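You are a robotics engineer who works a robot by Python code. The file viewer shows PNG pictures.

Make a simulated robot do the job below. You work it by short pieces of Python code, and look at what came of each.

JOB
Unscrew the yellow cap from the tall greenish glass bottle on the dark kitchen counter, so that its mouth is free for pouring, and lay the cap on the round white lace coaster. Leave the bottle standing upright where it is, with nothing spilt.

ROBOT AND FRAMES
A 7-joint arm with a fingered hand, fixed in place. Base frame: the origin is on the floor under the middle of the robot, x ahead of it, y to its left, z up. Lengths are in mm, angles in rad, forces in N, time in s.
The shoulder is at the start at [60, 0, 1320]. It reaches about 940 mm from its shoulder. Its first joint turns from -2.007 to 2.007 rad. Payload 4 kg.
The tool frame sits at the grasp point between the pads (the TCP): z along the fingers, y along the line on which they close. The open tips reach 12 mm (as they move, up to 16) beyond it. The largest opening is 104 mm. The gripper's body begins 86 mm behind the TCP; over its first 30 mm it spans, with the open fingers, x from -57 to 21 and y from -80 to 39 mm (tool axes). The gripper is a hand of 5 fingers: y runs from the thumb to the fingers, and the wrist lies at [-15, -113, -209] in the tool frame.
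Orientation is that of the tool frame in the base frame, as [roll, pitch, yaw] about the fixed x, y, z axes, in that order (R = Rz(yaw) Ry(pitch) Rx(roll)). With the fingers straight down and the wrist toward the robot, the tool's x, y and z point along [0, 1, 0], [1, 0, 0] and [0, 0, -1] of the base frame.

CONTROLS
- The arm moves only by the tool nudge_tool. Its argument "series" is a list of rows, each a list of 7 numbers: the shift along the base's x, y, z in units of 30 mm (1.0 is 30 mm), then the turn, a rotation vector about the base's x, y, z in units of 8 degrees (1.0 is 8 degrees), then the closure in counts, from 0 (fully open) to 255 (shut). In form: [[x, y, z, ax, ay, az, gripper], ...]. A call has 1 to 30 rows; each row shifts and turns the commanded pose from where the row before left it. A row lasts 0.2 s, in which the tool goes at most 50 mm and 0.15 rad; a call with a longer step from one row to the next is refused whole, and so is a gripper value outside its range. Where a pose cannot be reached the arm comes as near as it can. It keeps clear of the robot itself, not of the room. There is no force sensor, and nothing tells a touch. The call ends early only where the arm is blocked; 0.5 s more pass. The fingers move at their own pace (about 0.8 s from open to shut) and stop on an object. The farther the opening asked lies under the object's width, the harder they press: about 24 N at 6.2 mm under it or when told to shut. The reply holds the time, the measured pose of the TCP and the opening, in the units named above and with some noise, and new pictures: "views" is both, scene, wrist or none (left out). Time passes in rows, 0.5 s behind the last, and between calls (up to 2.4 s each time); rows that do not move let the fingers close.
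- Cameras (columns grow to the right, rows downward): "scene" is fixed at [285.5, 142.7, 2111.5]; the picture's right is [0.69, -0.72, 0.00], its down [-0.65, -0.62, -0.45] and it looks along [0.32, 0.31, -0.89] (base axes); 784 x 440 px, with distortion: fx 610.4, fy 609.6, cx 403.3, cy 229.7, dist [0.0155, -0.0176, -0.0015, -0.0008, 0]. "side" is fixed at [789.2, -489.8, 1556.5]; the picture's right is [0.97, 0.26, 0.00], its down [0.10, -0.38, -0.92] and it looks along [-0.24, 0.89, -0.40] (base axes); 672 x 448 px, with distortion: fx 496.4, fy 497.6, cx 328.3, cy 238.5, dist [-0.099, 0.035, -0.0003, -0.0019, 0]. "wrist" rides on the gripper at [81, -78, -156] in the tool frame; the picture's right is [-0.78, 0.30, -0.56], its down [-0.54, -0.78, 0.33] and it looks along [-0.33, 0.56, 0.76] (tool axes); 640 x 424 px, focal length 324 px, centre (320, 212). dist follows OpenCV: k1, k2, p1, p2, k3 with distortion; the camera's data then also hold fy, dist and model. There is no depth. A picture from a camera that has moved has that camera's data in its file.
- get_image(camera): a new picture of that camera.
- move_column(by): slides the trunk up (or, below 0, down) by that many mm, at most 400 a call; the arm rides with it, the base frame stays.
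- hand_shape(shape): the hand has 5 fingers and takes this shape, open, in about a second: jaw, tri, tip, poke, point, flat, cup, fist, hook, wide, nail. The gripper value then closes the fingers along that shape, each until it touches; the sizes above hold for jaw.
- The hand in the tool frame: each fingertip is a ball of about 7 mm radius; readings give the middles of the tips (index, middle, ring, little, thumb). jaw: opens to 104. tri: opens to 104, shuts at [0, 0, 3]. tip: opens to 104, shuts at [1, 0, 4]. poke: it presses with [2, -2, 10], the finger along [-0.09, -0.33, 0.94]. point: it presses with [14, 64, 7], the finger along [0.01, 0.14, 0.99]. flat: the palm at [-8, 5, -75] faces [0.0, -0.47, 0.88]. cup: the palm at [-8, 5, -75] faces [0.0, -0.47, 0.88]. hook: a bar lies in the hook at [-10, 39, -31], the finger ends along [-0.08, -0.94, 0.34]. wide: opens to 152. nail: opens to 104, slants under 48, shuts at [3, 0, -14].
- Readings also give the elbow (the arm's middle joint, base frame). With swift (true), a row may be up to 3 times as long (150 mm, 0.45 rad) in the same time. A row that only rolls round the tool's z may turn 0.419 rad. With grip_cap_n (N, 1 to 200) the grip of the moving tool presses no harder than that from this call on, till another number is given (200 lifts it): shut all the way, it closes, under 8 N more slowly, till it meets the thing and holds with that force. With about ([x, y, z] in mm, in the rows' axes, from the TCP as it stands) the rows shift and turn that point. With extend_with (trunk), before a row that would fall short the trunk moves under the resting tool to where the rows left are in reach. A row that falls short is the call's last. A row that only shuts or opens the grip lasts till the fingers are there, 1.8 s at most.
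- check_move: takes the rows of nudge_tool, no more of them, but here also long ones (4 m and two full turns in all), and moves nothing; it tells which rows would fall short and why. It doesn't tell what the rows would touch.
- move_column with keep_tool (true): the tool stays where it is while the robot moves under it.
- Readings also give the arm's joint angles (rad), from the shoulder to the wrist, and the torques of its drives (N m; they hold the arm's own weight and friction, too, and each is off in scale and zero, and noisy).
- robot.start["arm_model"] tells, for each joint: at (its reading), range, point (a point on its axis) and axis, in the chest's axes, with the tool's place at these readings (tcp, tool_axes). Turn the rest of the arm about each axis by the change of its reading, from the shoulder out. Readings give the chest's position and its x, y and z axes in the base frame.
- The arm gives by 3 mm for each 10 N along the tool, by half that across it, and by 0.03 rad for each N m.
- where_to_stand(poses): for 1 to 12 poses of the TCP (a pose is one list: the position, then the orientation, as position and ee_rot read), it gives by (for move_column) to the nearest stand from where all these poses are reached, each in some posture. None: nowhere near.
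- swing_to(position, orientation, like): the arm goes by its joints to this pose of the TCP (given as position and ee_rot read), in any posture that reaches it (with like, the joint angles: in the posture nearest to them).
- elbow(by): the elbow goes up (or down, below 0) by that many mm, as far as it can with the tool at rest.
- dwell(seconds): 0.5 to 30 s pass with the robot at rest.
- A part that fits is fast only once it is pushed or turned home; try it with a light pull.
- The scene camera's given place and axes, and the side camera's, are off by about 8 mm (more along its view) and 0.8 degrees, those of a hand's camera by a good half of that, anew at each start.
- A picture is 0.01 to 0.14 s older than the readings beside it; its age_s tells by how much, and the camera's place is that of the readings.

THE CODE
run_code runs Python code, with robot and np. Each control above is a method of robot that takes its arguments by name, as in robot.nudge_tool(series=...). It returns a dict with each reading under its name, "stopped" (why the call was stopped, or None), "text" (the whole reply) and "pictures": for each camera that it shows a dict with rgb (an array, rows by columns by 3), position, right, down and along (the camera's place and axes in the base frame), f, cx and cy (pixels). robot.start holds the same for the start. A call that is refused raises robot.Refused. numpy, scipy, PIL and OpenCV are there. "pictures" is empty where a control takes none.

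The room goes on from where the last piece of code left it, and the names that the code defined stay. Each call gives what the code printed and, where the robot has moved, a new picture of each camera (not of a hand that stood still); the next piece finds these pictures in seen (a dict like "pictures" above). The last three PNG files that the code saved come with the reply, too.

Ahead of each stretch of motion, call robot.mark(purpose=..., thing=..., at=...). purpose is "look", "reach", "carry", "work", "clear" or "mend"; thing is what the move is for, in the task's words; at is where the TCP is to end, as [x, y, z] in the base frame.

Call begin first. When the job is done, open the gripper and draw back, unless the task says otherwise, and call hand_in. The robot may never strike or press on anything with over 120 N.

Request:
begin()

```text
The code runs in /workdir/runs/start0.
clock: 0.0
position: [52.7, 437.4, 1333.1]
ee_rot: [-3.141, 0.002, 1.571]
opening: 103.8
shape: jaw
fingertips: [[5.9, 57.7, 2.9], [-10.8, 58.8, 3.9], [-28.3, 58.9, -0.3], [-42.7, 56.6, -19.5], [-0.3, -59.8, 1.6]]
joint angles: [-1.82, 0.305, 0.038, 1.587, -0.63, 1.482, 1.991]
joint torques: [1.13, -12.9, 1.91, -6.86, -0.78, 0.14, -0.25]
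elbow: [33.1, 100.1, 1651.6]
trunk travel left (down, up): [-900.0, 90.0]
chest position: [0.2, 1.7, 1320.4]
chest axes: [[1.0, 0.0004, 0.0003], [-0.0004, 1.0, -0.0019], [-0.0003, 0.0019, 1.0]]
at 0 s; pictures: scene, wrist, side
```

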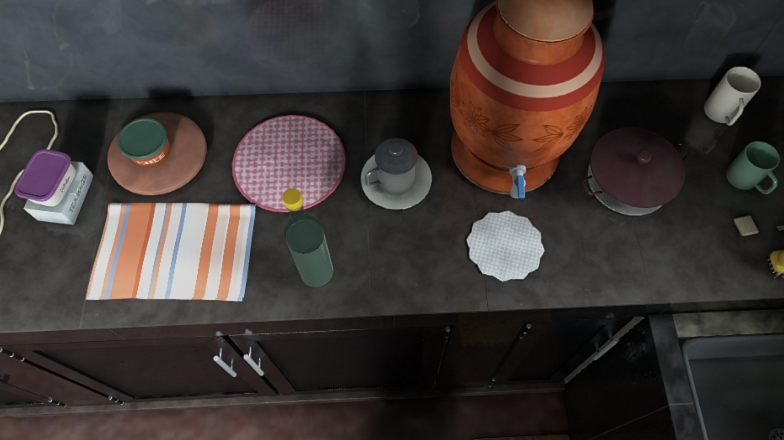

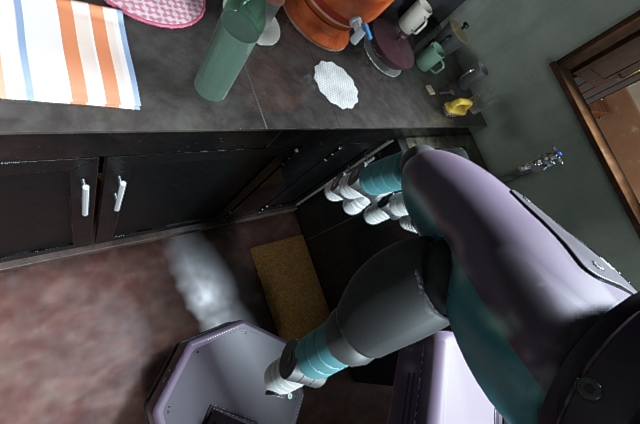

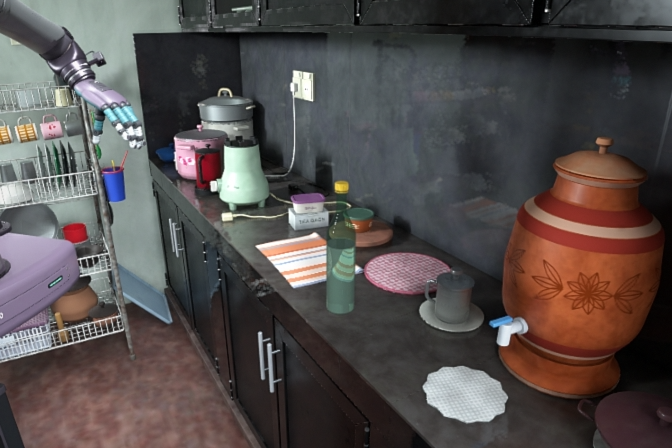

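```python
import numpy as np, cv2, json
from PIL import Image
s=robot.start
for k,v in s.items():
    if k!='pictures': print(k, v)
for k,p in s['pictures'].items():
    print(k,{a:(b if a!='rgb' else b.shape) for a,b in p.items()})
def crop(img,x0,y0,x1,y1,sc,name):
    Image.fromarray(img[y0:y1,x0:x1]).resize(((x1-x0)*sc,(y1-y0)*sc),Image.BICUBIC).save(name)
P=s['pictures']
crop(P['scene']['rgb'],250,160,370,300,7,'a.png')
crop(P['side']['rgb'],290,160,400,330,6,'b.png')
crop(P['wrist']['rgb'],150,0,400,130,4,'c.png')
```

```text
stopped None
text clock: 0.0
position: [52.7, 437.4, 1333.1]
ee_rot: [-3.141, 0.002, 1.571]
opening: 103.8
shape: jaw
fingertips: [[5.9, 57.7, 2.9], [-10.8, 58.8, 3.9], [-28.3, 58.9, -0.3], [-42.7, 56.6, -19.5], [-0.3, -59.8, 1.6]]
joint angles: [-1.82, 0.305, 0.038, 1.587, -0.63, 1.482, 1.991]
joint torques: [1.13, -12.9, 1.91, -6.86, -0.78, 0.14, -0.25]
elbow: [33.1, 100.1, 1651.6]
trunk travel left (down, up): [-900.0, 90.0]
chest position: [0.2, 1.7, 1320.4]
chest axes: [[1.0, 0.0004, 0.0003], [-0.0004, 1.0, -0.0019], [-0.0003, 0.0019, 1.0]]
clock 0.0
position [52.7, 437.4, 1333.1]
ee_rot [-3.141, 0.002, 1.571]
opening 103.8
shape jaw
fingertips [[5.9, 57.7, 2.9], [-10.8, 58.8, 3.9], [-28.3, 58.9, -0.3], [-42.7, 56.6, -19.5], [-0.3, -59.8, 1.6]]
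joint angles [-1.82, 0.305, 0.038, 1.587, -0.63, 1.482, 1.991]
joint torques [1.13, -12.9, 1.91, -6.86, -0.78, 0.14, -0.25]
elbow [33.1, 100.1, 1651.6]
trunk travel left (down, up) [-900.0, 90.0]
chest position [0.2, 1.7, 1320.4]
chest axes [[1.0, 0.0004, 0.0003], [-0.0004, 1.0, -0.0019], [-0.0003, 0.0019, 1.0]]
arm_model {'at': [-1.8209, 0.30543, 0.03787, 1.58668, -0.62971, 1.48126, 1.9916], 'range': [[-1.95477, 1.95477], [-0.31416, 2.70526], [-2.56563, 2.56563], [0.03491, 2.6529], [-2.86234, 2.86234], [-2.00713, 2.00713], [-3.00197, 3.00197]], 'point': [[60.3, -2.3, -99.9], [60.4, -2.5, 0.1], [52.6, 27.9, 100.3], [34.4, 98.8, 334.1], [4.0, 200.7, 299.0], [-60.6, 417.3, 224.3], [-18.5, 417.5, 168.4]], 'axis': [[-0.0003, 0.0019, -1.0], [-0.9689, -0.2474, -0.0002], [-0.0741, 0.2895, 0.9543], [-0.9593, -0.2823, 0.0111], [-0.2714, 0.9099, -0.3137], [-0.7291, -0.4071, -0.5501], [0.6015, 0.0023, -0.7989]], 'slides': [False, False, False, False, False, False, False], 'tcp': [52.8, 432.9, 15.1], 'tool_axes': [[-0.0003, 1.0, 0.0027], [1.0, 0.0003, -0.0004], [-0.0004, 0.0027, -1.0]]}
scene {'position': array([ 285.5,  142.7, 2111.5]), 'right': array([ 0.6917, -0.7222,  0.    ]), 'down': array([-0.6459, -0.6186, -0.4473]), 'along': array([ 0.323 ,  0.3094, -0.8944]), 'f': 610.4, 'cx': 403.3, 'cy': 229.7, 'fy': 609.6, 'dist': array([ 0.0155, -0.0176, -0.0015, -0.0008,  0.    ]), 'model': 'radial', 'age_s': 0.107, 'rgb': (440, 784, 3)}
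wrist {'position': array([ -25.8,  519.3, 1488.5]), 'right': array([ 0.298 , -0.7752,  0.557 ]), 'down': array([-0.7758, -0.5367, -0.3319]), 'along': array([ 0.5562, -0.3331, -0.7613]), 'f': 324.3, 'cx': 320.0, 'cy': 212.0, 'age_s': 0.03, 'rgb': (424, 640, 3)}
side {'position': array([ 789.2, -489.8, 1556.5]), 'right': array([0.9659, 0.2588, 0.    ]), 'down': array([ 0.1023, -0.3819, -0.9185]), 'along': array([-0.2377,  0.8872, -0.3954]), 'f': 496.4, 'cx': 328.3, 'cy': 238.5, 'fy': 497.6, 'dist': array([-0.099 ,  0.035 , -0.0003, -0.0019,  0.    ]), 'model': 'radial', 'age_s': 0.084, 'rgb': (448, 672, 3)}
at 0 s; pictures: a.png, b.png, c.png
```

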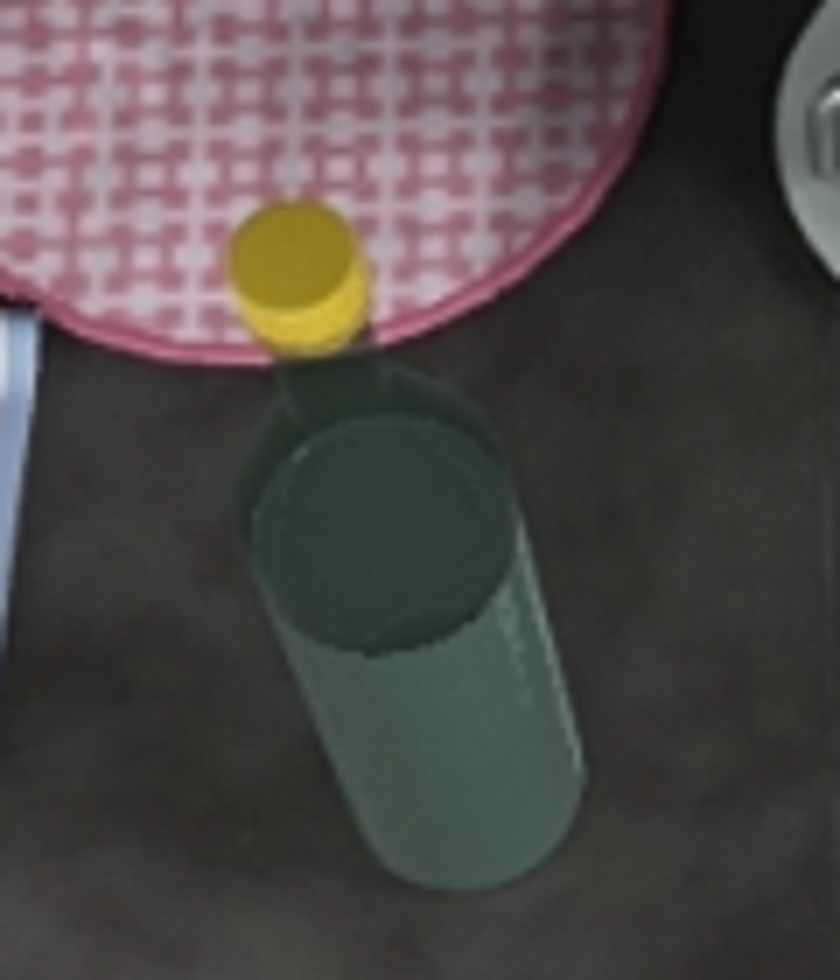

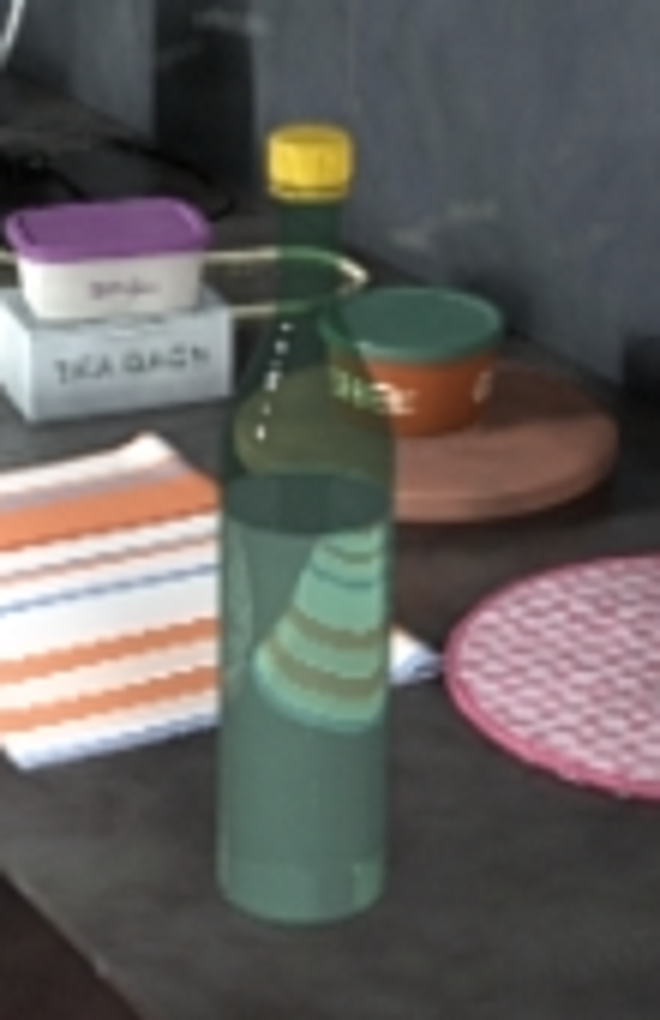

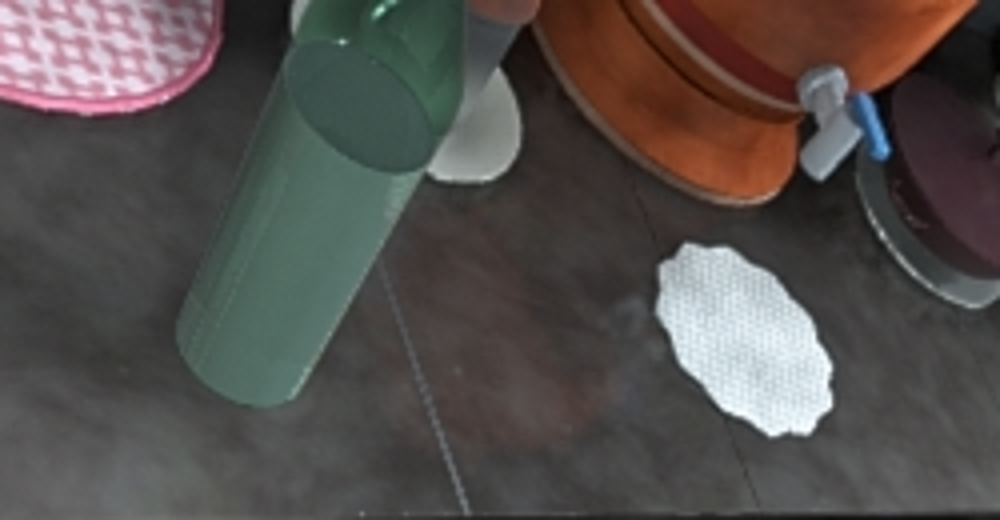

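```python
from scipy.spatial.transform import Rotation as Rot
from scipy.optimize import least_squares
def camR(c): return np.array([c['right'],c['down'],c['along']],float)
def Kd(c):
    return np.array([[c['f'],0,c['cx']],[0,c.get('fy',c['f']),c['cy']],[0,0,1.]]), np.array(c.get('dist',np.zeros(5)),float)
def ray(c,u,v):
    K,d=Kd(c)
    n=cv2.undistortPoints(np.array([[[u,v]]],float),K,d)[0,0]
    r=camR(c).T@np.array([n[0],n[1],1.]); return np.array(c['position'],float), r/np.linalg.norm(r)
def proj(c,X):
    X=np.atleast_2d(np.array(X,float)); K,d=Kd(c)
    Xc=(X-np.array(c['position']))@camR(c).T
    return cv2.projectPoints(Xc,np.zeros(3),np.zeros(3),K,d)[0][:,0]
def tri(obs):
    A=np.zeros((3,3));b=np.zeros(3);rs=[]
    for c,u,v in obs:
        o,r=ray(c,u,v);M=np.eye(3)-np.outer(r,r);A+=M;b+=M@o;rs.append((o,M))
    X=np.linalg.solve(A,b)
    return X,[round(float(np.linalg.norm(M@(X-o))),1) for o,M in rs]
def onz(c,u,v,z):
    o,r=ray(c,u,v);return o+r*(z-o[2])/r[2]
SC,SD,W0=P['scene'],P['side'],P['wrist']
def avg(cam,n=8):
    return np.mean([robot.get_image(camera=cam)['pictures'][cam]['rgb'].astype(float) for i in range(n)],0).astype(np.uint8)
sc0=avg('scene');sd0=avg('side');w0=avg('wrist')
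print('cap top',tri([(SC,250+293/7-.5,160+255/7-.5),(SD,290+311/6-.5,160+135/6-.5)]))
def blob(img,seed,lo=150):
    g=cv2.GaussianBlur(img,(3,3),0).min(2)>lo
    n,l=cv2.connectedComponents(g.astype(np.uint8)); m=l==l[seed[1],seed[0]]
    cs,_=cv2.findContours(m.astype(np.uint8),cv2.RETR_EXTERNAL,cv2.CHAIN_APPROX_NONE)
    return cs[0][:,0]
co={}
for nm,c,img,seed in [('sc',SC,sc0,(505,245)),('sd',SD,sd0,(465,393)),('w',W0,w0,(336,85))]:
    co[nm]=(c,blob(img,seed,115)); print(nm,cv2.fitEllipse(co[nm][1]))
print(tri([(c,*cv2.fitEllipse(k)[0]) for c,k in co.values()]))
crop(sc0,250,160,370,300,7,'a.png')
crop(sd0,310,170,375,320,7,'b.png')
crop(sd0,0,0,220,200,5,'c.png')
```

```text
cap top (array([ 523.37184643,  634.91568299, 1208.94423219]), [3.0, 3.0])
sc ((505.1395263671875, 245.73321533203125), (66.55665588378906, 75.13188934326172), 108.40570831298828)
sd ((464.7587585449219, 394.0401306152344), (53.092926025390625, 83.89216613769531), 104.161865234375)
w ((335.9394836425781, 84.77723693847656), (31.964921951293945, 55.765560150146484), 139.7933807373047)
(array([859.36166084, 363.84848978, 870.73890651]), [15.0, 12.1, 9.6])
at 0 s; pictures: a.png, b.png, c.png
```

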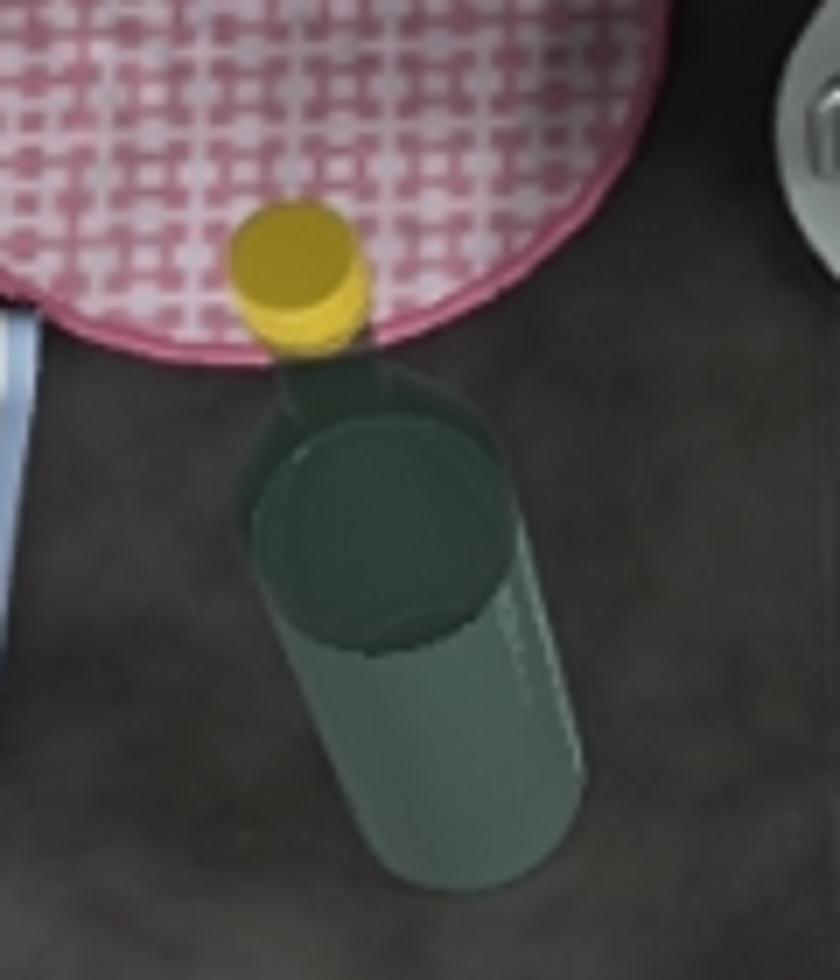

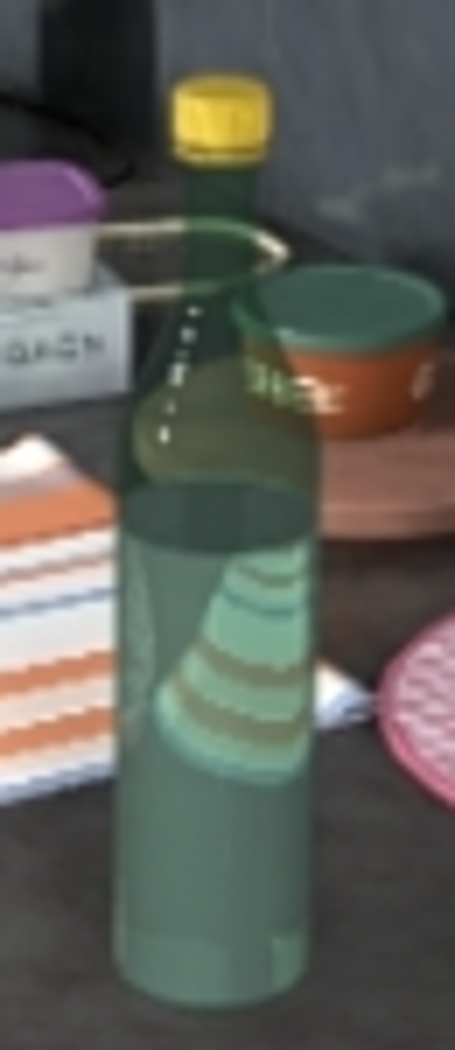

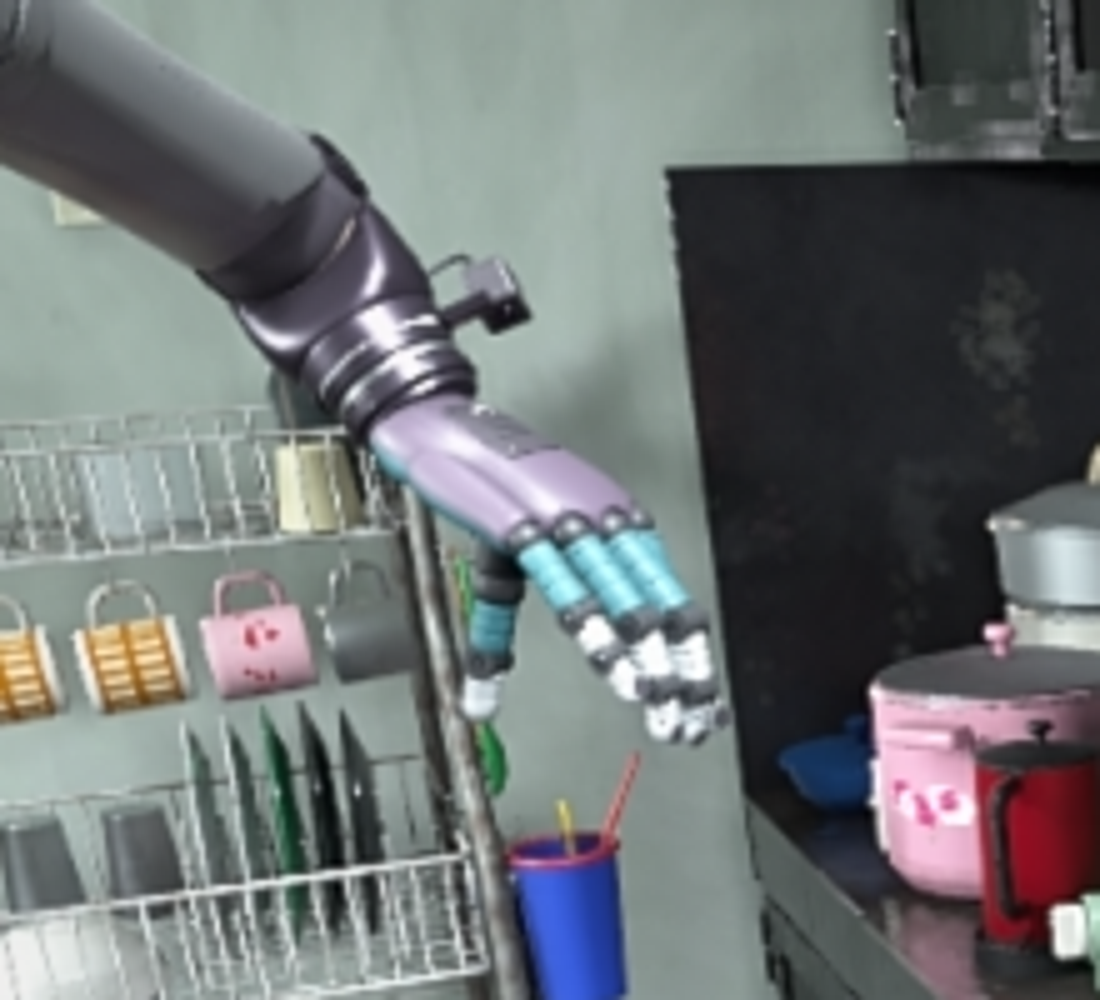

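```python
AM=s['arm_model']
q0=np.array(AM['at']);RNG=np.array(AM['range']);PT=np.array(AM['point']);AX=np.array(AM['axis']);AX/=np.linalg.norm(AX,axis=1)[:,None]
T0=np.array(AM['tcp']);R0=np.array(AM['tool_axes']).T
def fk(q,chest=np.array([0.2,1.7,1320.4]),full=False):
    R=np.eye(3);t=np.zeros(3);pts=[];axs=[]
    for i in range(7):
        pts.append(R@PT[i]+t+chest);axs.append(R@AX[i])
        Ri=Rot.from_rotvec(AX[i]*(q[i]-q0[i])).as_matrix();ti=PT[i]-Ri@PT[i]
        t=R@ti+t;R=R@Ri
    if full: return R@T0+t+chest,R@R0,np.array(pts),np.array(axs)
    return R@T0+t+chest,R@R0
print(fk(np.array(s['joint angles'])))
print('links',np.linalg.norm(PT[3]-PT[1]),np.linalg.norm(PT[5]-PT[3]))
def Rtool(yaw,phi):
    # yaw: deg about base z from start pose; phi: deg tilt about the closing line, + = wrist towards index side
    Rd=np.array([[0,1,0],[1,0,0],[0,0,-1.]]).T
    return Rot.from_euler('z',yaw,degrees=True).as_matrix()@Rd@Rot.from_euler('y',-phi,degrees=True).as_matrix()
WR=np.array([-15,-113,-209.])
cap=np.array([523,635,1200.]);coa=np.array([859,364,882.])
for phi in [-45,-30,-20,0,20,30,40,50,60,90]:
    w=Rtool(0,phi)@WR
    ok=[y for y in range(-90,200) if np.linalg.norm(cap+Rtool(y,phi)@WR-np.array([60,0,np.clip(cap[2]+w[2],0,1410)]))<690]
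    print(phi,w.round(),'r',np.hypot(*w[:2]).round(),'yaw',ok[0],ok[-1],'coaster wrist dist',(np.hypot(coa[0]-60,coa[1])-np.hypot(*w[:2])).round())
print('tap',tri([(SC,520,190),(SD,500,322)]))
print('counter edge',[onz(SC,u,v,871).round() for u,v in [(0,333),(300,320),(640,305)]])
print('wall',[onz(SC,u,v,871).round() for u,v in [(0,103),(300,92),(640,82)]])
for nm,(c,k) in co.items():
    Q=np.array([onz(c,u,v,871) for u,v in k]);(cx,cy),(a,b),an=cv2.fitEllipse(Q[:,:2].astype(np.float32));print(nm,cx,cy,a,b)
```

```text
(array([  53.4833798 ,  434.34821156, 1335.62877386]), array([[ 3.08071777e-04,  1.00000007e+00,  1.12170142e-04],
       [ 1.00000169e+00, -3.09370313e-04,  1.97786769e-03],
       [ 1.97778210e-03,  1.10748062e-04, -1.00000176e+00]]))
links 349.9909855982008 350.0332698473104
-45 [-113. -158.  137.] r 195.0 yaw -54 53 coaster wrist dist 683.0
-30 [-113. -117.  173.] r 163.0 yaw -41 56 coaster wrist dist 715.0
-20 [-113.  -86.  191.] r 142.0 yaw -26 60 coaster wrist dist 736.0
0 [-113.  -15.  209.] r 114.0 yaw 16 76 coaster wrist dist 764.0
20 [-113.   57.  202.] r 127.0 yaw 44 118 coaster wrist dist 751.0
30 [-113.   92.  188.] r 145.0 yaw 49 137 coaster wrist dist 733.0
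40 [-113.  123.  170.] r 167.0 yaw 52 151 coaster wrist dist 711.0
50 [-113.  150.  146.] r 188.0 yaw 54 160 coaster wrist dist 690.0
60 [-113.  173.  117.] r 207.0 yaw 56 166 coaster wrist dist 671.0
90 [-113.  209.   15.] r 238.0 yaw 58 173 coaster wrist dist 640.0
tap (array([ 910.25045183,  409.18597996, 1015.79307833]), [4.3, 4.3])
counter edge [array([ -23., 1012.,  871.]), array([428., 582., 871.]), array([953.,  81., 871.])]
wall [array([ 288., 1552.,  871.]), array([ 835., 1035.,  871.]), array([1463.,  425.,  871.])]
sc 863.9892578125 380.5715637207031 166.198486328125 167.33126831054688
sd 853.4462280273438 351.4996032714844 166.5658721923828 169.27049255371094
w 873.4182739257812 352.6265563964844 170.6025390625 172.93043518066406
at 0 s; pictures: none, as the robot has not moved
```

```python
def readings(n=8,cam='wrist'):
    rs=[robot.get_image(camera=cam) for i in range(n)]
    return rs
r=robot.get_image(camera='wrist');print(r.keys());print(r['text'])
CMD={'p':np.array(s['position'],float),'R':Rtool(0,0),'g':0}
def rows_from(poses,p=None,R=None):
    p=CMD['p'] if p is None else p;R=CMD['R'] if R is None else R
    out=[]
    for (p1,R1,g) in poses:
        out.append([*((p1-p)/30),*(Rot.from_matrix(R1@R.T).as_rotvec()/np.radians(8)),float(g)]);p,R=p1,R1
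    return [[float(x) for x in r] for r in out]
def ease(n):
    t=np.arange(1,n+1)/n;return 0.5*t+0.5*(0.5-0.5*np.cos(np.pi*t))
def seg(p0,R0_,p1,R1,g0,g1,n):
    rv=Rot.from_matrix(R1@R0_.T).as_rotvec()
    return [(p0+(p1-p0)*t,Rot.from_rotvec(rv*t).as_matrix()@R0_,g0+(g1-g0)*t) for t in ease(n)]
for phi,y0,y1 in [(-20,-22,58),(-25,-30,55),(-30,-36,54)]:
    ps=[(cap+[-30,-30,50],Rtool(y0,phi),0),(cap,Rtool(y0,phi),0)]+[(cap,Rtool(y,phi),0) for y in np.linspace(y0,y1,6)[1:]]
    print(phi,robot.check_move(series=rows_from(ps))['text'])
for phi,yaw in [(-30,-20),(-35,-23),(-40,-27)]:
    R=Rtool(yaw,phi)
    print(phi,robot.where_to_stand(poses=[[*(coa-[10,5,0]),*Rot.from_matrix(R).as_euler('xyz')]])['text'])
```

```text
dict_keys(['stopped', 'text', 'taken', 'pictures'])
taken
-20 every row is in reach
fingertips at the last pose, as now bent (base frame): [[548.0, 687.0, 1200.0], [562.0, 679.0, 1193.0], [576.0, 670.0, 1191.0], [593.0, 658.0, 1204.0], [491.0, 584.0, 1199.0]]
-25 every row is in reach
fingertips at the last pose, as now bent (base frame): [[551.0, 686.0, 1200.0], [563.0, 678.0, 1192.0], [577.0, 668.0, 1189.0], [594.0, 654.0, 1200.0], [488.0, 586.0, 1199.0]]
-30 every row is in reach
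fingertips at the last pose, as now bent (base frame): [[551.0, 685.0, 1201.0], [563.0, 677.0, 1192.0], [577.0, 668.0, 1187.0], [594.0, 653.0, 1196.0], [487.0, 587.0, 1199.0]]
-30 by: None
-35 by: None
-40 by: None
at 0 s; pictures: scene, wrist, side
```

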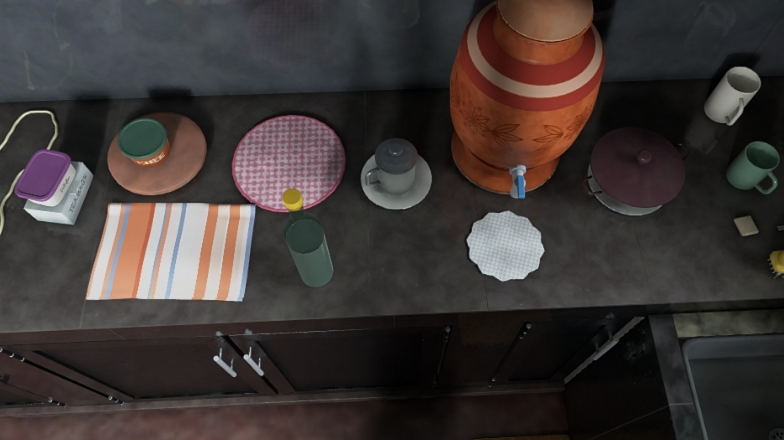

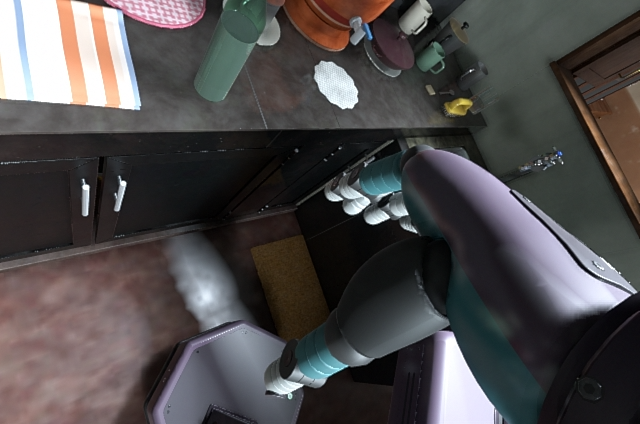

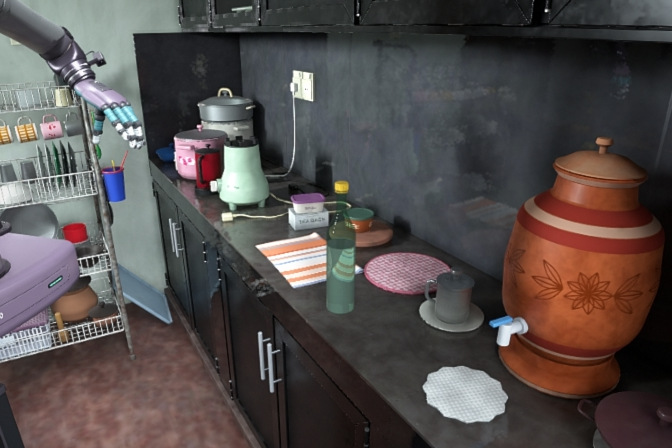

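```python
def best_yaw(phi,p,lean=0):
    w=Rtool(0,phi)@WR
    a=np.degrees(np.arctan2(p[1],p[0]-60))+180-np.degrees(np.arctan2(w[1],w[0]))
    return (a+180)%360-180
u=np.array([800,364,0.]);u/=np.linalg.norm(u)
for phi in [-30,-40,-50,-60,40,50,60]:
  for off in [0,15,30,45]:
    p=coa-u*off;yaw=best_yaw(phi,p);R=Rtool(yaw,phi)
    w=p+R@WR
    print(phi,off,round(yaw),np.hypot(w[0]-60,w[1]).round(),w[2].round(),robot.where_to_stand(poses=[[*p,*Rot.from_matrix(R).as_euler('xyz')]])['text'])
```

```text
-30 0 -22 715.0 1055.0 by: None
-30 15 -22 700.0 1055.0 by: None
-30 30 -22 685.0 1055.0 by: None
-30 45 -22 670.0 1055.0 by: None
-40 0 -28 694.0 1032.0 by: None
-40 15 -28 679.0 1032.0 by: None
-40 30 -28 664.0 1032.0 by: -300.0
-40 45 -28 649.0 1032.0 by: -200.0
-50 0 -32 674.0 1005.0 by: None
-50 15 -32 659.0 1005.0 by: -300.0
-50 30 -32 644.0 1005.0 by: -300.0
-50 45 -32 629.0 1005.0 by: -300.0
-60 0 -35 658.0 974.0 by: -300.0
-60 15 -35 643.0 974.0 by: -300.0
-60 30 -35 628.0 974.0 by: -300.0
-60 45 -35 613.0 974.0 by: -300.0
40 0 72 711.0 1052.0 by: None
40 15 72 696.0 1052.0 by: None
40 30 72 681.0 1052.0 by: None
40 45 72 666.0 1052.0 by: None
50 0 78 690.0 1028.0 by: None
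50 15 78 675.0 1028.0 by: None
50 30 78 660.0 1028.0 by: -300.0
50 45 78 645.0 1028.0 by: -300.0
60 0 81 671.0 999.0 by: None
60 15 81 656.0 999.0 by: -300.0
60 30 81 641.0 999.0 by: -300.0
60 45 81 626.0 999.0 by: -300.0
at 0 s; pictures: scene, wrist, side
```

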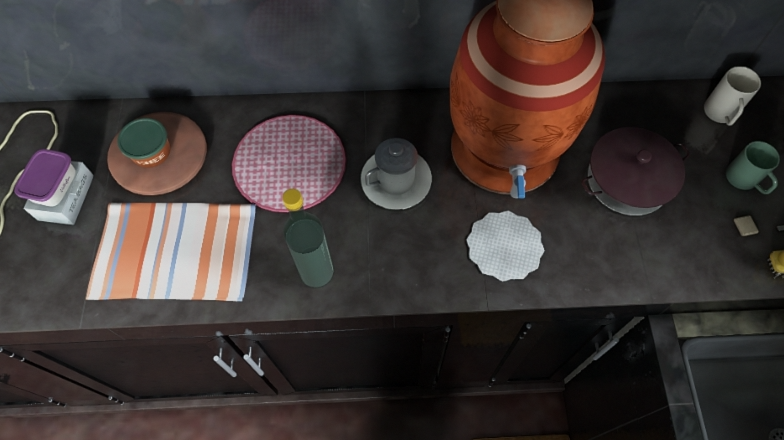

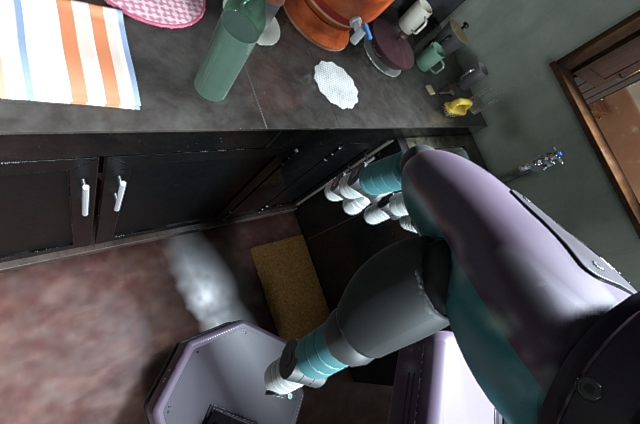

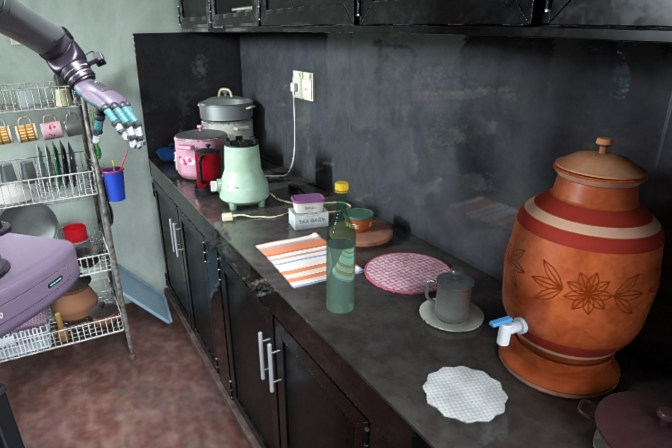

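```python
LOG=[]
def go(poses,views='both',**kw):
    rows=rows_from(poses)
    r=robot.nudge_tool(series=rows,views=views,**kw)
    CMD['p'],CMD['R'],CMD['g']=poses[-1]
    LOG.append(r)
    Rm=Rot.from_euler('xyz',r['ee_rot']).as_matrix()
    print('stopped',r['stopped'],'t',r['clock'],'pos',r['position'],'err',(np.array(r['position'])-CMD['p']).round(1),'roterr',Rot.from_matrix(Rm@CMD['R'].T).as_rotvec().round(4),'open',r['opening'])
    print(' q',r['joint angles'],'tau',r['joint torques'],'chest',r['chest position'],'elbow',r['elbow']);print(' tips',r['fingertips'])
    return r
robot.mark(purpose='reach',thing='yellow cap',at=[523,635,1203])
r=robot.hand_shape(shape='tri');print(r['text'])
p1=np.array([425,590,1275.])
r1=go(seg(CMD['p'],CMD['R'],p1,Rtool(-12,-18),0,0,13))
w1=avg('wrist');W1=robot.get_image(camera='wrist')['pictures']['wrist']
print({a:b for a,b in W1.items() if a!='rgb'})
```

```text
clock: 0.9
position: [52.5, 437.2, 1333.0]
ee_rot: [-3.141, 0.002, 1.571]
opening: 101.6
shape: tri
fingertips: [[8.5, 57.3, 3.1], [-9.5, 59.0, 4.4], [-24.3, -7.8, -49.5], [-37.1, -8.7, -56.3], [-0.3, -59.8, 1.6]]
joint angles: [-1.822, 0.305, 0.038, 1.587, -0.63, 1.482, 1.991]
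joint torques: [1.09, -12.55, 1.93, -6.28, -0.78, 0.12, -0.24]
elbow: [33.1, 100.1, 1651.6]
trunk travel left (down, up): [-900.0, 90.0]
chest position: [0.1, 1.7, 1320.4]
chest axes: [[1.0, -0.0001, 0.0003], [0.0001, 1.0, -0.0019], [-0.0003, 0.0019, 1.0]]
stopped None t 5.0 pos [426.1, 591.0, 1276.3] err [1.1 1.  1.3] roterr [0.0002 0.0015 0.0041] open 101.6
 q [-1.171, 0.78, -0.038, 1.066, -0.672, 0.963, 1.763] tau [0.66, -21.23, 1.25, -7.25, -0.69, -0.35, -0.18] chest [1.4, 3.4, 1320.1] elbow [152.0, 226.2, 1568.6]
 tips [[8.5, 57.3, 3.1], [-9.5, 59.0, 4.4], [-25.5, -6.9, -55.2], [-35.4, -8.0, -62.1], [-0.1, -60.4, 1.7]]
{'position': array([ 357.1,  634.4, 1449.2]), 'right': array([ 0.1026, -0.9515,  0.29  ]), 'down': array([-0.8441, -0.2375, -0.4807]), 'along': array([ 0.5263, -0.1954, -0.8275]), 'f': 324.3, 'cx': 320.0, 'cy': 212.0, 'age_s': 0.029}
at 5 s; pictures: scene, wrist, side
```

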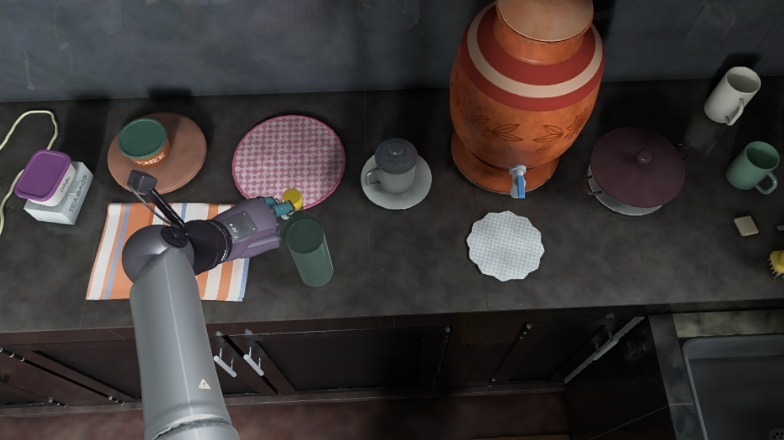

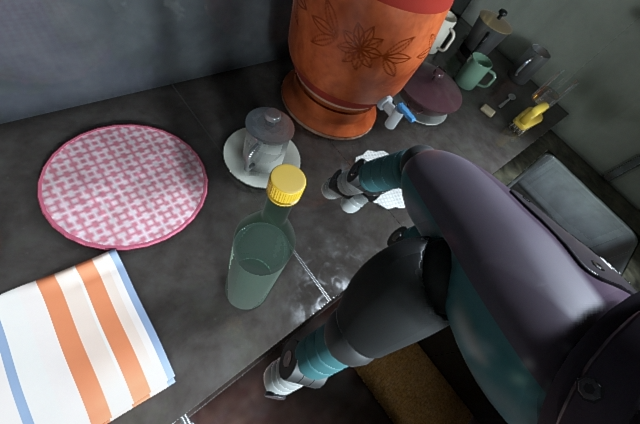

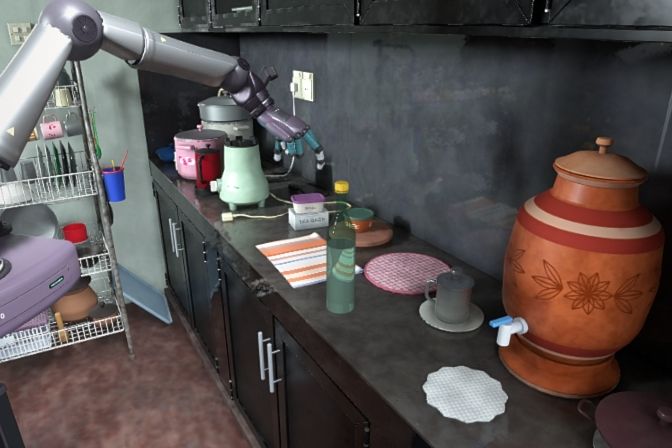

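```python
sc1=avg('scene');sd1=avg('side')
def tipsW(r):
    R=Rot.from_euler('xyz',r['ee_rot']).as_matrix();return np.array(r['fingertips'])@R.T+np.array(r['position'])
def show(img,c,box,sc,name,pts=None,polys=None):
    x0,y0,x1,y1=box
    im=np.array(Image.fromarray(img[y0:y1,x0:x1]).resize(((x1-x0)*sc,(y1-y0)*sc),Image.BICUBIC))
    f=lambda uv:((uv-[x0,y0]+.5)*sc-.5).round().astype(np.int32)
    if pts is not None:
        for X in pts:
            uv=proj(c,X)[0];d=(X-c['position'])@c['along']
            cv2.circle(im,tuple(int(a) for a in f(uv)),int(7*c['f']/d*sc),(255,0,0),1,cv2.LINE_AA)
    for pl in polys or []:
        cv2.polylines(im,[f(proj(c,pl))],True,(255,0,255),1,cv2.LINE_AA)
    Image.fromarray(im).save(name)
def circ(c,r,n=60):
    a=np.linspace(0,2*np.pi,n,endpoint=False);return np.array(c)+np.c_[r*np.cos(a),r*np.sin(a),0*a]
T=tipsW(r1)
show(w1,W1,(210,150,400,410),4,'a.png',pts=T[[0,1,4]],polys=[circ([523,635,1209],17)])
show(sd1,SD,(255,110,365,210),9,'b.png',pts=T[[0,1,4]],polys=[circ([523,635,1209],17)])
show(w1,W1,(215,155,315,315),7,'c.png')
```

```text
at 5 s; pictures: a.png, b.png, c.png
```

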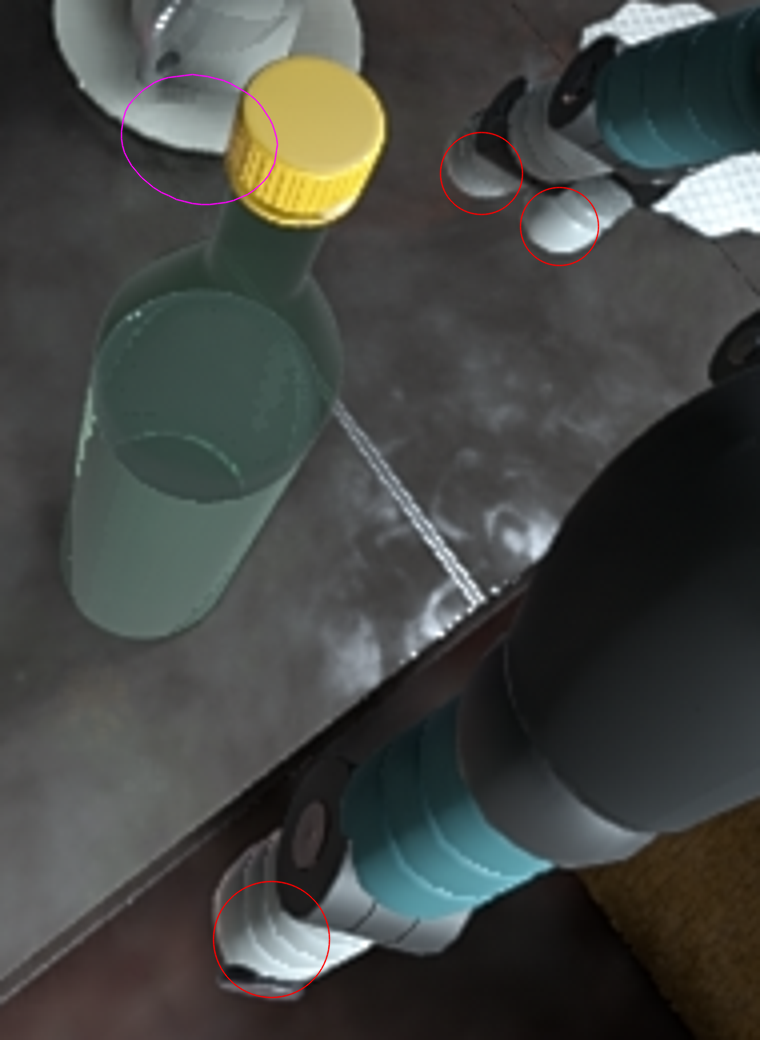

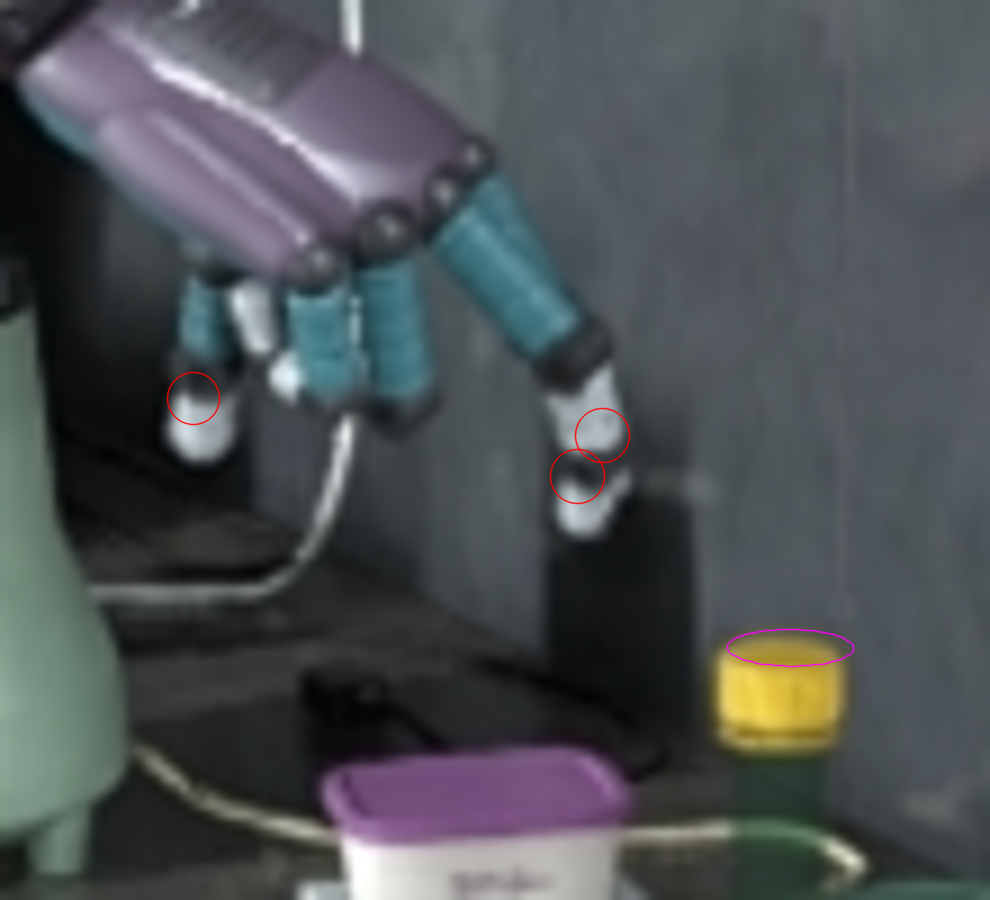

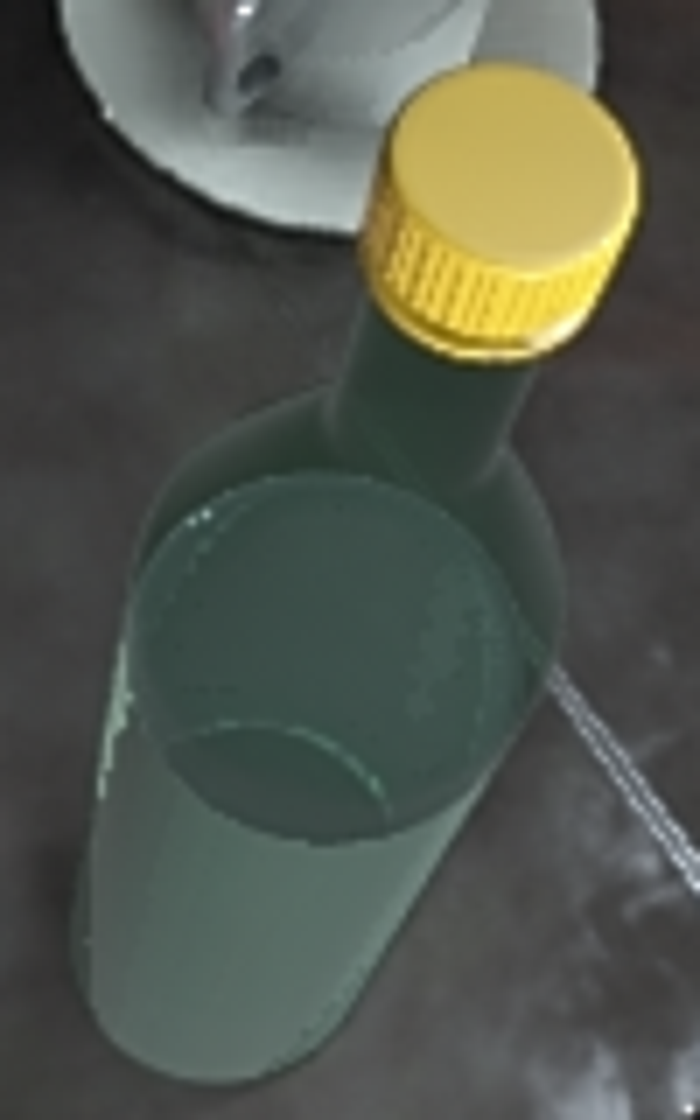

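```python
def grid(img,box,sc,name):
    x0,y0,x1,y1=box
    im=np.array(Image.fromarray(img[y0:y1,x0:x1]).resize(((x1-x0)*sc,(y1-y0)*sc),Image.BICUBIC));return im
def tiles(items,name,h=12,sc=10,cols=5):
    ims=[]
    for img,u,v in items:
        u=int(round(u));v=int(round(v))
        pad=np.pad(img,((h,h),(h,h),(0,0)))
        im=np.array(Image.fromarray(pad[v:v+2*h+1,u:u+2*h+1]).resize(((2*h+1)*sc,)*2,Image.BICUBIC))
        c=(2*h+1)*sc//2
        cv2.drawMarker(im,(c,c),(255,0,0),cv2.MARKER_CROSS,12,1);cv2.putText(im,f'{u},{v}',(3,14),0,.5,(0,255,0),1)
        ims.append(im)
    while len(ims)%cols: ims.append(0*ims[0])
    Image.fromarray(np.vstack([np.hstack(ims[i:i+cols]) for i in range(0,len(ims),cols)])).save(name)
tiles([(sc0,255,205),(sc0,243,301),(sc0,86,299),(sc0,108,203),(sc0,521,196),
       (sd0,363,270),(sd0,293,288),(sd0,256,245),(sd0,316,233),(sd0,491,323),
       (w1,116,250),(w1,175,381),(w0,141,108),(w1,413,120),(w0,369,37),
       (sd0,96,140),(sd0,133,143),(sd0,139,143),(sd1,277,158),(sd1,319,166)],'a.png')
```

```text
at 5 s; pictures: a.png
```

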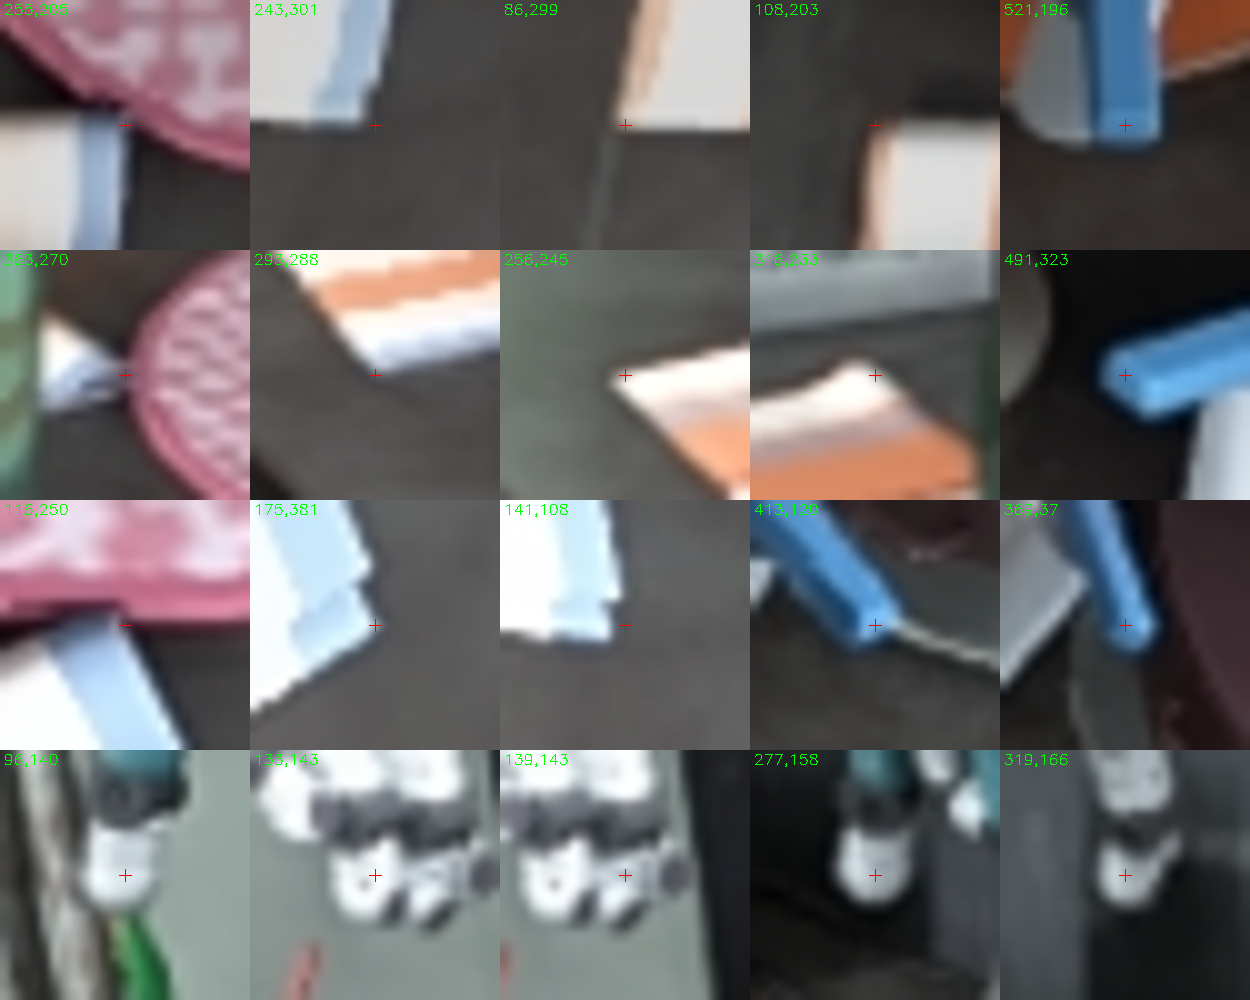

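```python
def yellow_contour(img,box,frac=0.5,up=8):
    x0,y0,x1,y1=box
    a=img[y0:y1,x0:x1].astype(np.float32)
    y=np.minimum(a[...,0],a[...,1]*1.2)-a[...,2]
    y=cv2.resize(y,None,fx=up,fy=up,interpolation=cv2.INTER_CUBIC)
    m=(y>frac).astype(np.uint8)
    m=cv2.morphologyEx(m,cv2.MORPH_CLOSE,np.ones((up*2+1,)*2,np.uint8))
    cs,_=cv2.findContours(m,cv2.RETR_EXTERNAL,cv2.CHAIN_APPROX_NONE)
    k=max(cs,key=cv2.contourArea)[:,0]
    return (k+.5)/up-.5+[x0,y0]
TH=np.linspace(0,2*np.pi,16,endpoint=False);DIR=np.c_[np.cos(TH),np.sin(TH)]
sup=lambda k:(k@DIR.T).max(0)
def adj(c,x):
    # x: shift (cam axes, mm), rotvec (cam axes, deg)
    R=camR(c);U,_,Vt=np.linalg.svd(R);R=U@Vt
    R2=Rot.from_rotvec(np.radians(x[3:])).as_matrix().T@R
    d=dict(c);d['position']=np.array(c['position'])+R.T@x[:3];d['right'],d['down'],d['along']=R2;return d
def capmodel(c,r,h):
    c=np.array(c)
    return np.vstack([circ(c,r-1.5,48),circ(c-[0,0,1.5],r,48),circ(c-[0,0,h-4],r,48),circ(c-[0,0,h],r-1,48)])
CAMS={'sc':(SC,0),'sd':(SD,1),'w0':(W0,2),'w1':(W1,2)}
capobs={'sc':sup(yellow_contour(sc0,(275,180,310,218),60)),'sd':sup(yellow_contour(sd0,(328,174,356,200),70)),'w1':sup(yellow_contour(w1,(255,155,315,215),50))}
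marks={'t1':{'sc':(255.3,203.6),'sd':(362.7,269.8),'w1':(115.3,248.8)},
       't2':{'sc':(241.8,300.9),'sd':(293,288),'w1':(175.6,381),'w0':(139.7,109.5)},
       't3':{'sc':(85.2,299.3),'sd':(254.3,245.4)},
       't4':{'sc':(107.5,202.5),'sd':(314.5,231.3)},
       'tap':{'sc':(521,196.3),'sd':(491.3,324),'w1':(413,120),'w0':(369.7,37.6)}}
T0w=tipsW(s);T1w=tipsW(r1)
known=[('sd',T0w[4],(95.3,139.8),.7),('sd',T0w[2],(132.5,144.2),.8),('sd',T1w[4],(276.9,157.7),.6),('sd',T1w[1],(319.4,166.5),.6),
       ('w1',T1w[0],(210+483/4-.5,150+162/4-.5),1.),('w1',T1w[1],(210+560/4-.5,150+218/4-.5),1.),('w1',T1w[4],(210+270/4-.5,150+935/4-.5),1.5)]
coobs={'sc':co['sc'][1][::6],'sd':co['sd'][1][::6],'w0':co['w'][1][::4]}
def unpack(x):
    cams={k:adj(c,x[6*i:6*i+6]) for k,(c,i) in CAMS.items()}
    return cams,x[18:23],x[23:27],x[27:].reshape(-1,3)
def res(x):
    cams,cp,cs,pts=unpack(x);o=[]
    o+=list(x[0:6]/[5,5,8,.5,.5,.5])+list(x[6:12]/[5,5,8,.5,.5,.5])+list(x[12:18]/[3,3,4,.3,.3,.3])
    for k,sv in capobs.items(): o+=list((sup(proj(cams[k],capmodel(cp[:3],cp[3],cp[4])))-sv)/0.8)
    for X,(n,ob) in zip(pts,marks.items()):
        for k,uv in ob.items(): o+=list((proj(cams[k],X)[0]-uv)/0.7)
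        if n[0]=='t' and n!='tap': o.append((X[2]-cs[2]-2)/3)
    for k,X,uv,sg in known: o+=list((proj(cams[k],X)[0]-uv)/sg)
    for k,kk in coobs.items():
        Q=np.array([onz(cams[k],u,v,cs[2]) for u,v in kk]);o+=list((np.linalg.norm(Q[:,:2]-cs[:2],axis=1)-cs[3])/4)
    return np.array(o)
def solve():
    x0=np.r_[np.zeros(18),523,612,1220,17,22,860,364,871,84,np.ravel([tri([(CAMS[k][0],*uv) for k,uv in ob.items()])[0] for ob in marks.values()])]
    f=least_squares(res,x0,x_scale='jac');sd=np.sqrt(np.diag(np.linalg.inv(f.jac.T@f.jac)))
    print('cost',f.cost,len(f.fun));print(f.x[:18].reshape(3,6).round(2));print('cap',f.x[18:23].round(1),sd[18:23].round(1));print('coaster',f.x[23:27].round(1),sd[23:27].round(1));print(f.x[27:].reshape(-1,3).round())
    return f
F=solve();cams,cp,cs,pts=unpack(F.x)
show(w1,cams['w1'],(210,150,400,410),4,'a.png',pts=T1w[[0,1,4]],polys=[circ(cp[:3],cp[3]),circ(cp[:3]-[0,0,cp[4]],cp[3]),circ([*cp[:2],cs[2]],35)])
show(sd1,cams['sd'],(255,110,385,330),5,'b.png',pts=T1w[[0,1,4]],polys=[circ(cp[:3],cp[3]),circ(cp[:3]-[0,0,cp[4]],cp[3]),circ([*cp[:2],cs[2]],35)])
```

```text
cost 37.16477682124474 216
[[-1.85 -0.3  -4.26 -0.7   0.79  1.08]
 [-6.07 -4.26 -2.53  0.19  0.28 -0.24]
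 [-0.25  0.62  1.04 -0.25  0.09  0.07]]
cap [ 524.4  611.6 1222.8   16.3   21.5] [0.7 0.6 1.2 0.3 1.2]
coaster [853.2 351.2 881.3  83.5] [1.8 2.  2.3 0.4]
[[ 547.  832.  887.]
 [ 373.  683.  880.]
 [ 152.  928.  882.]
 [ 321. 1083.  886.]
 [ 885.  367. 1041.]]
at 5 s; pictures: a.png, b.png
```

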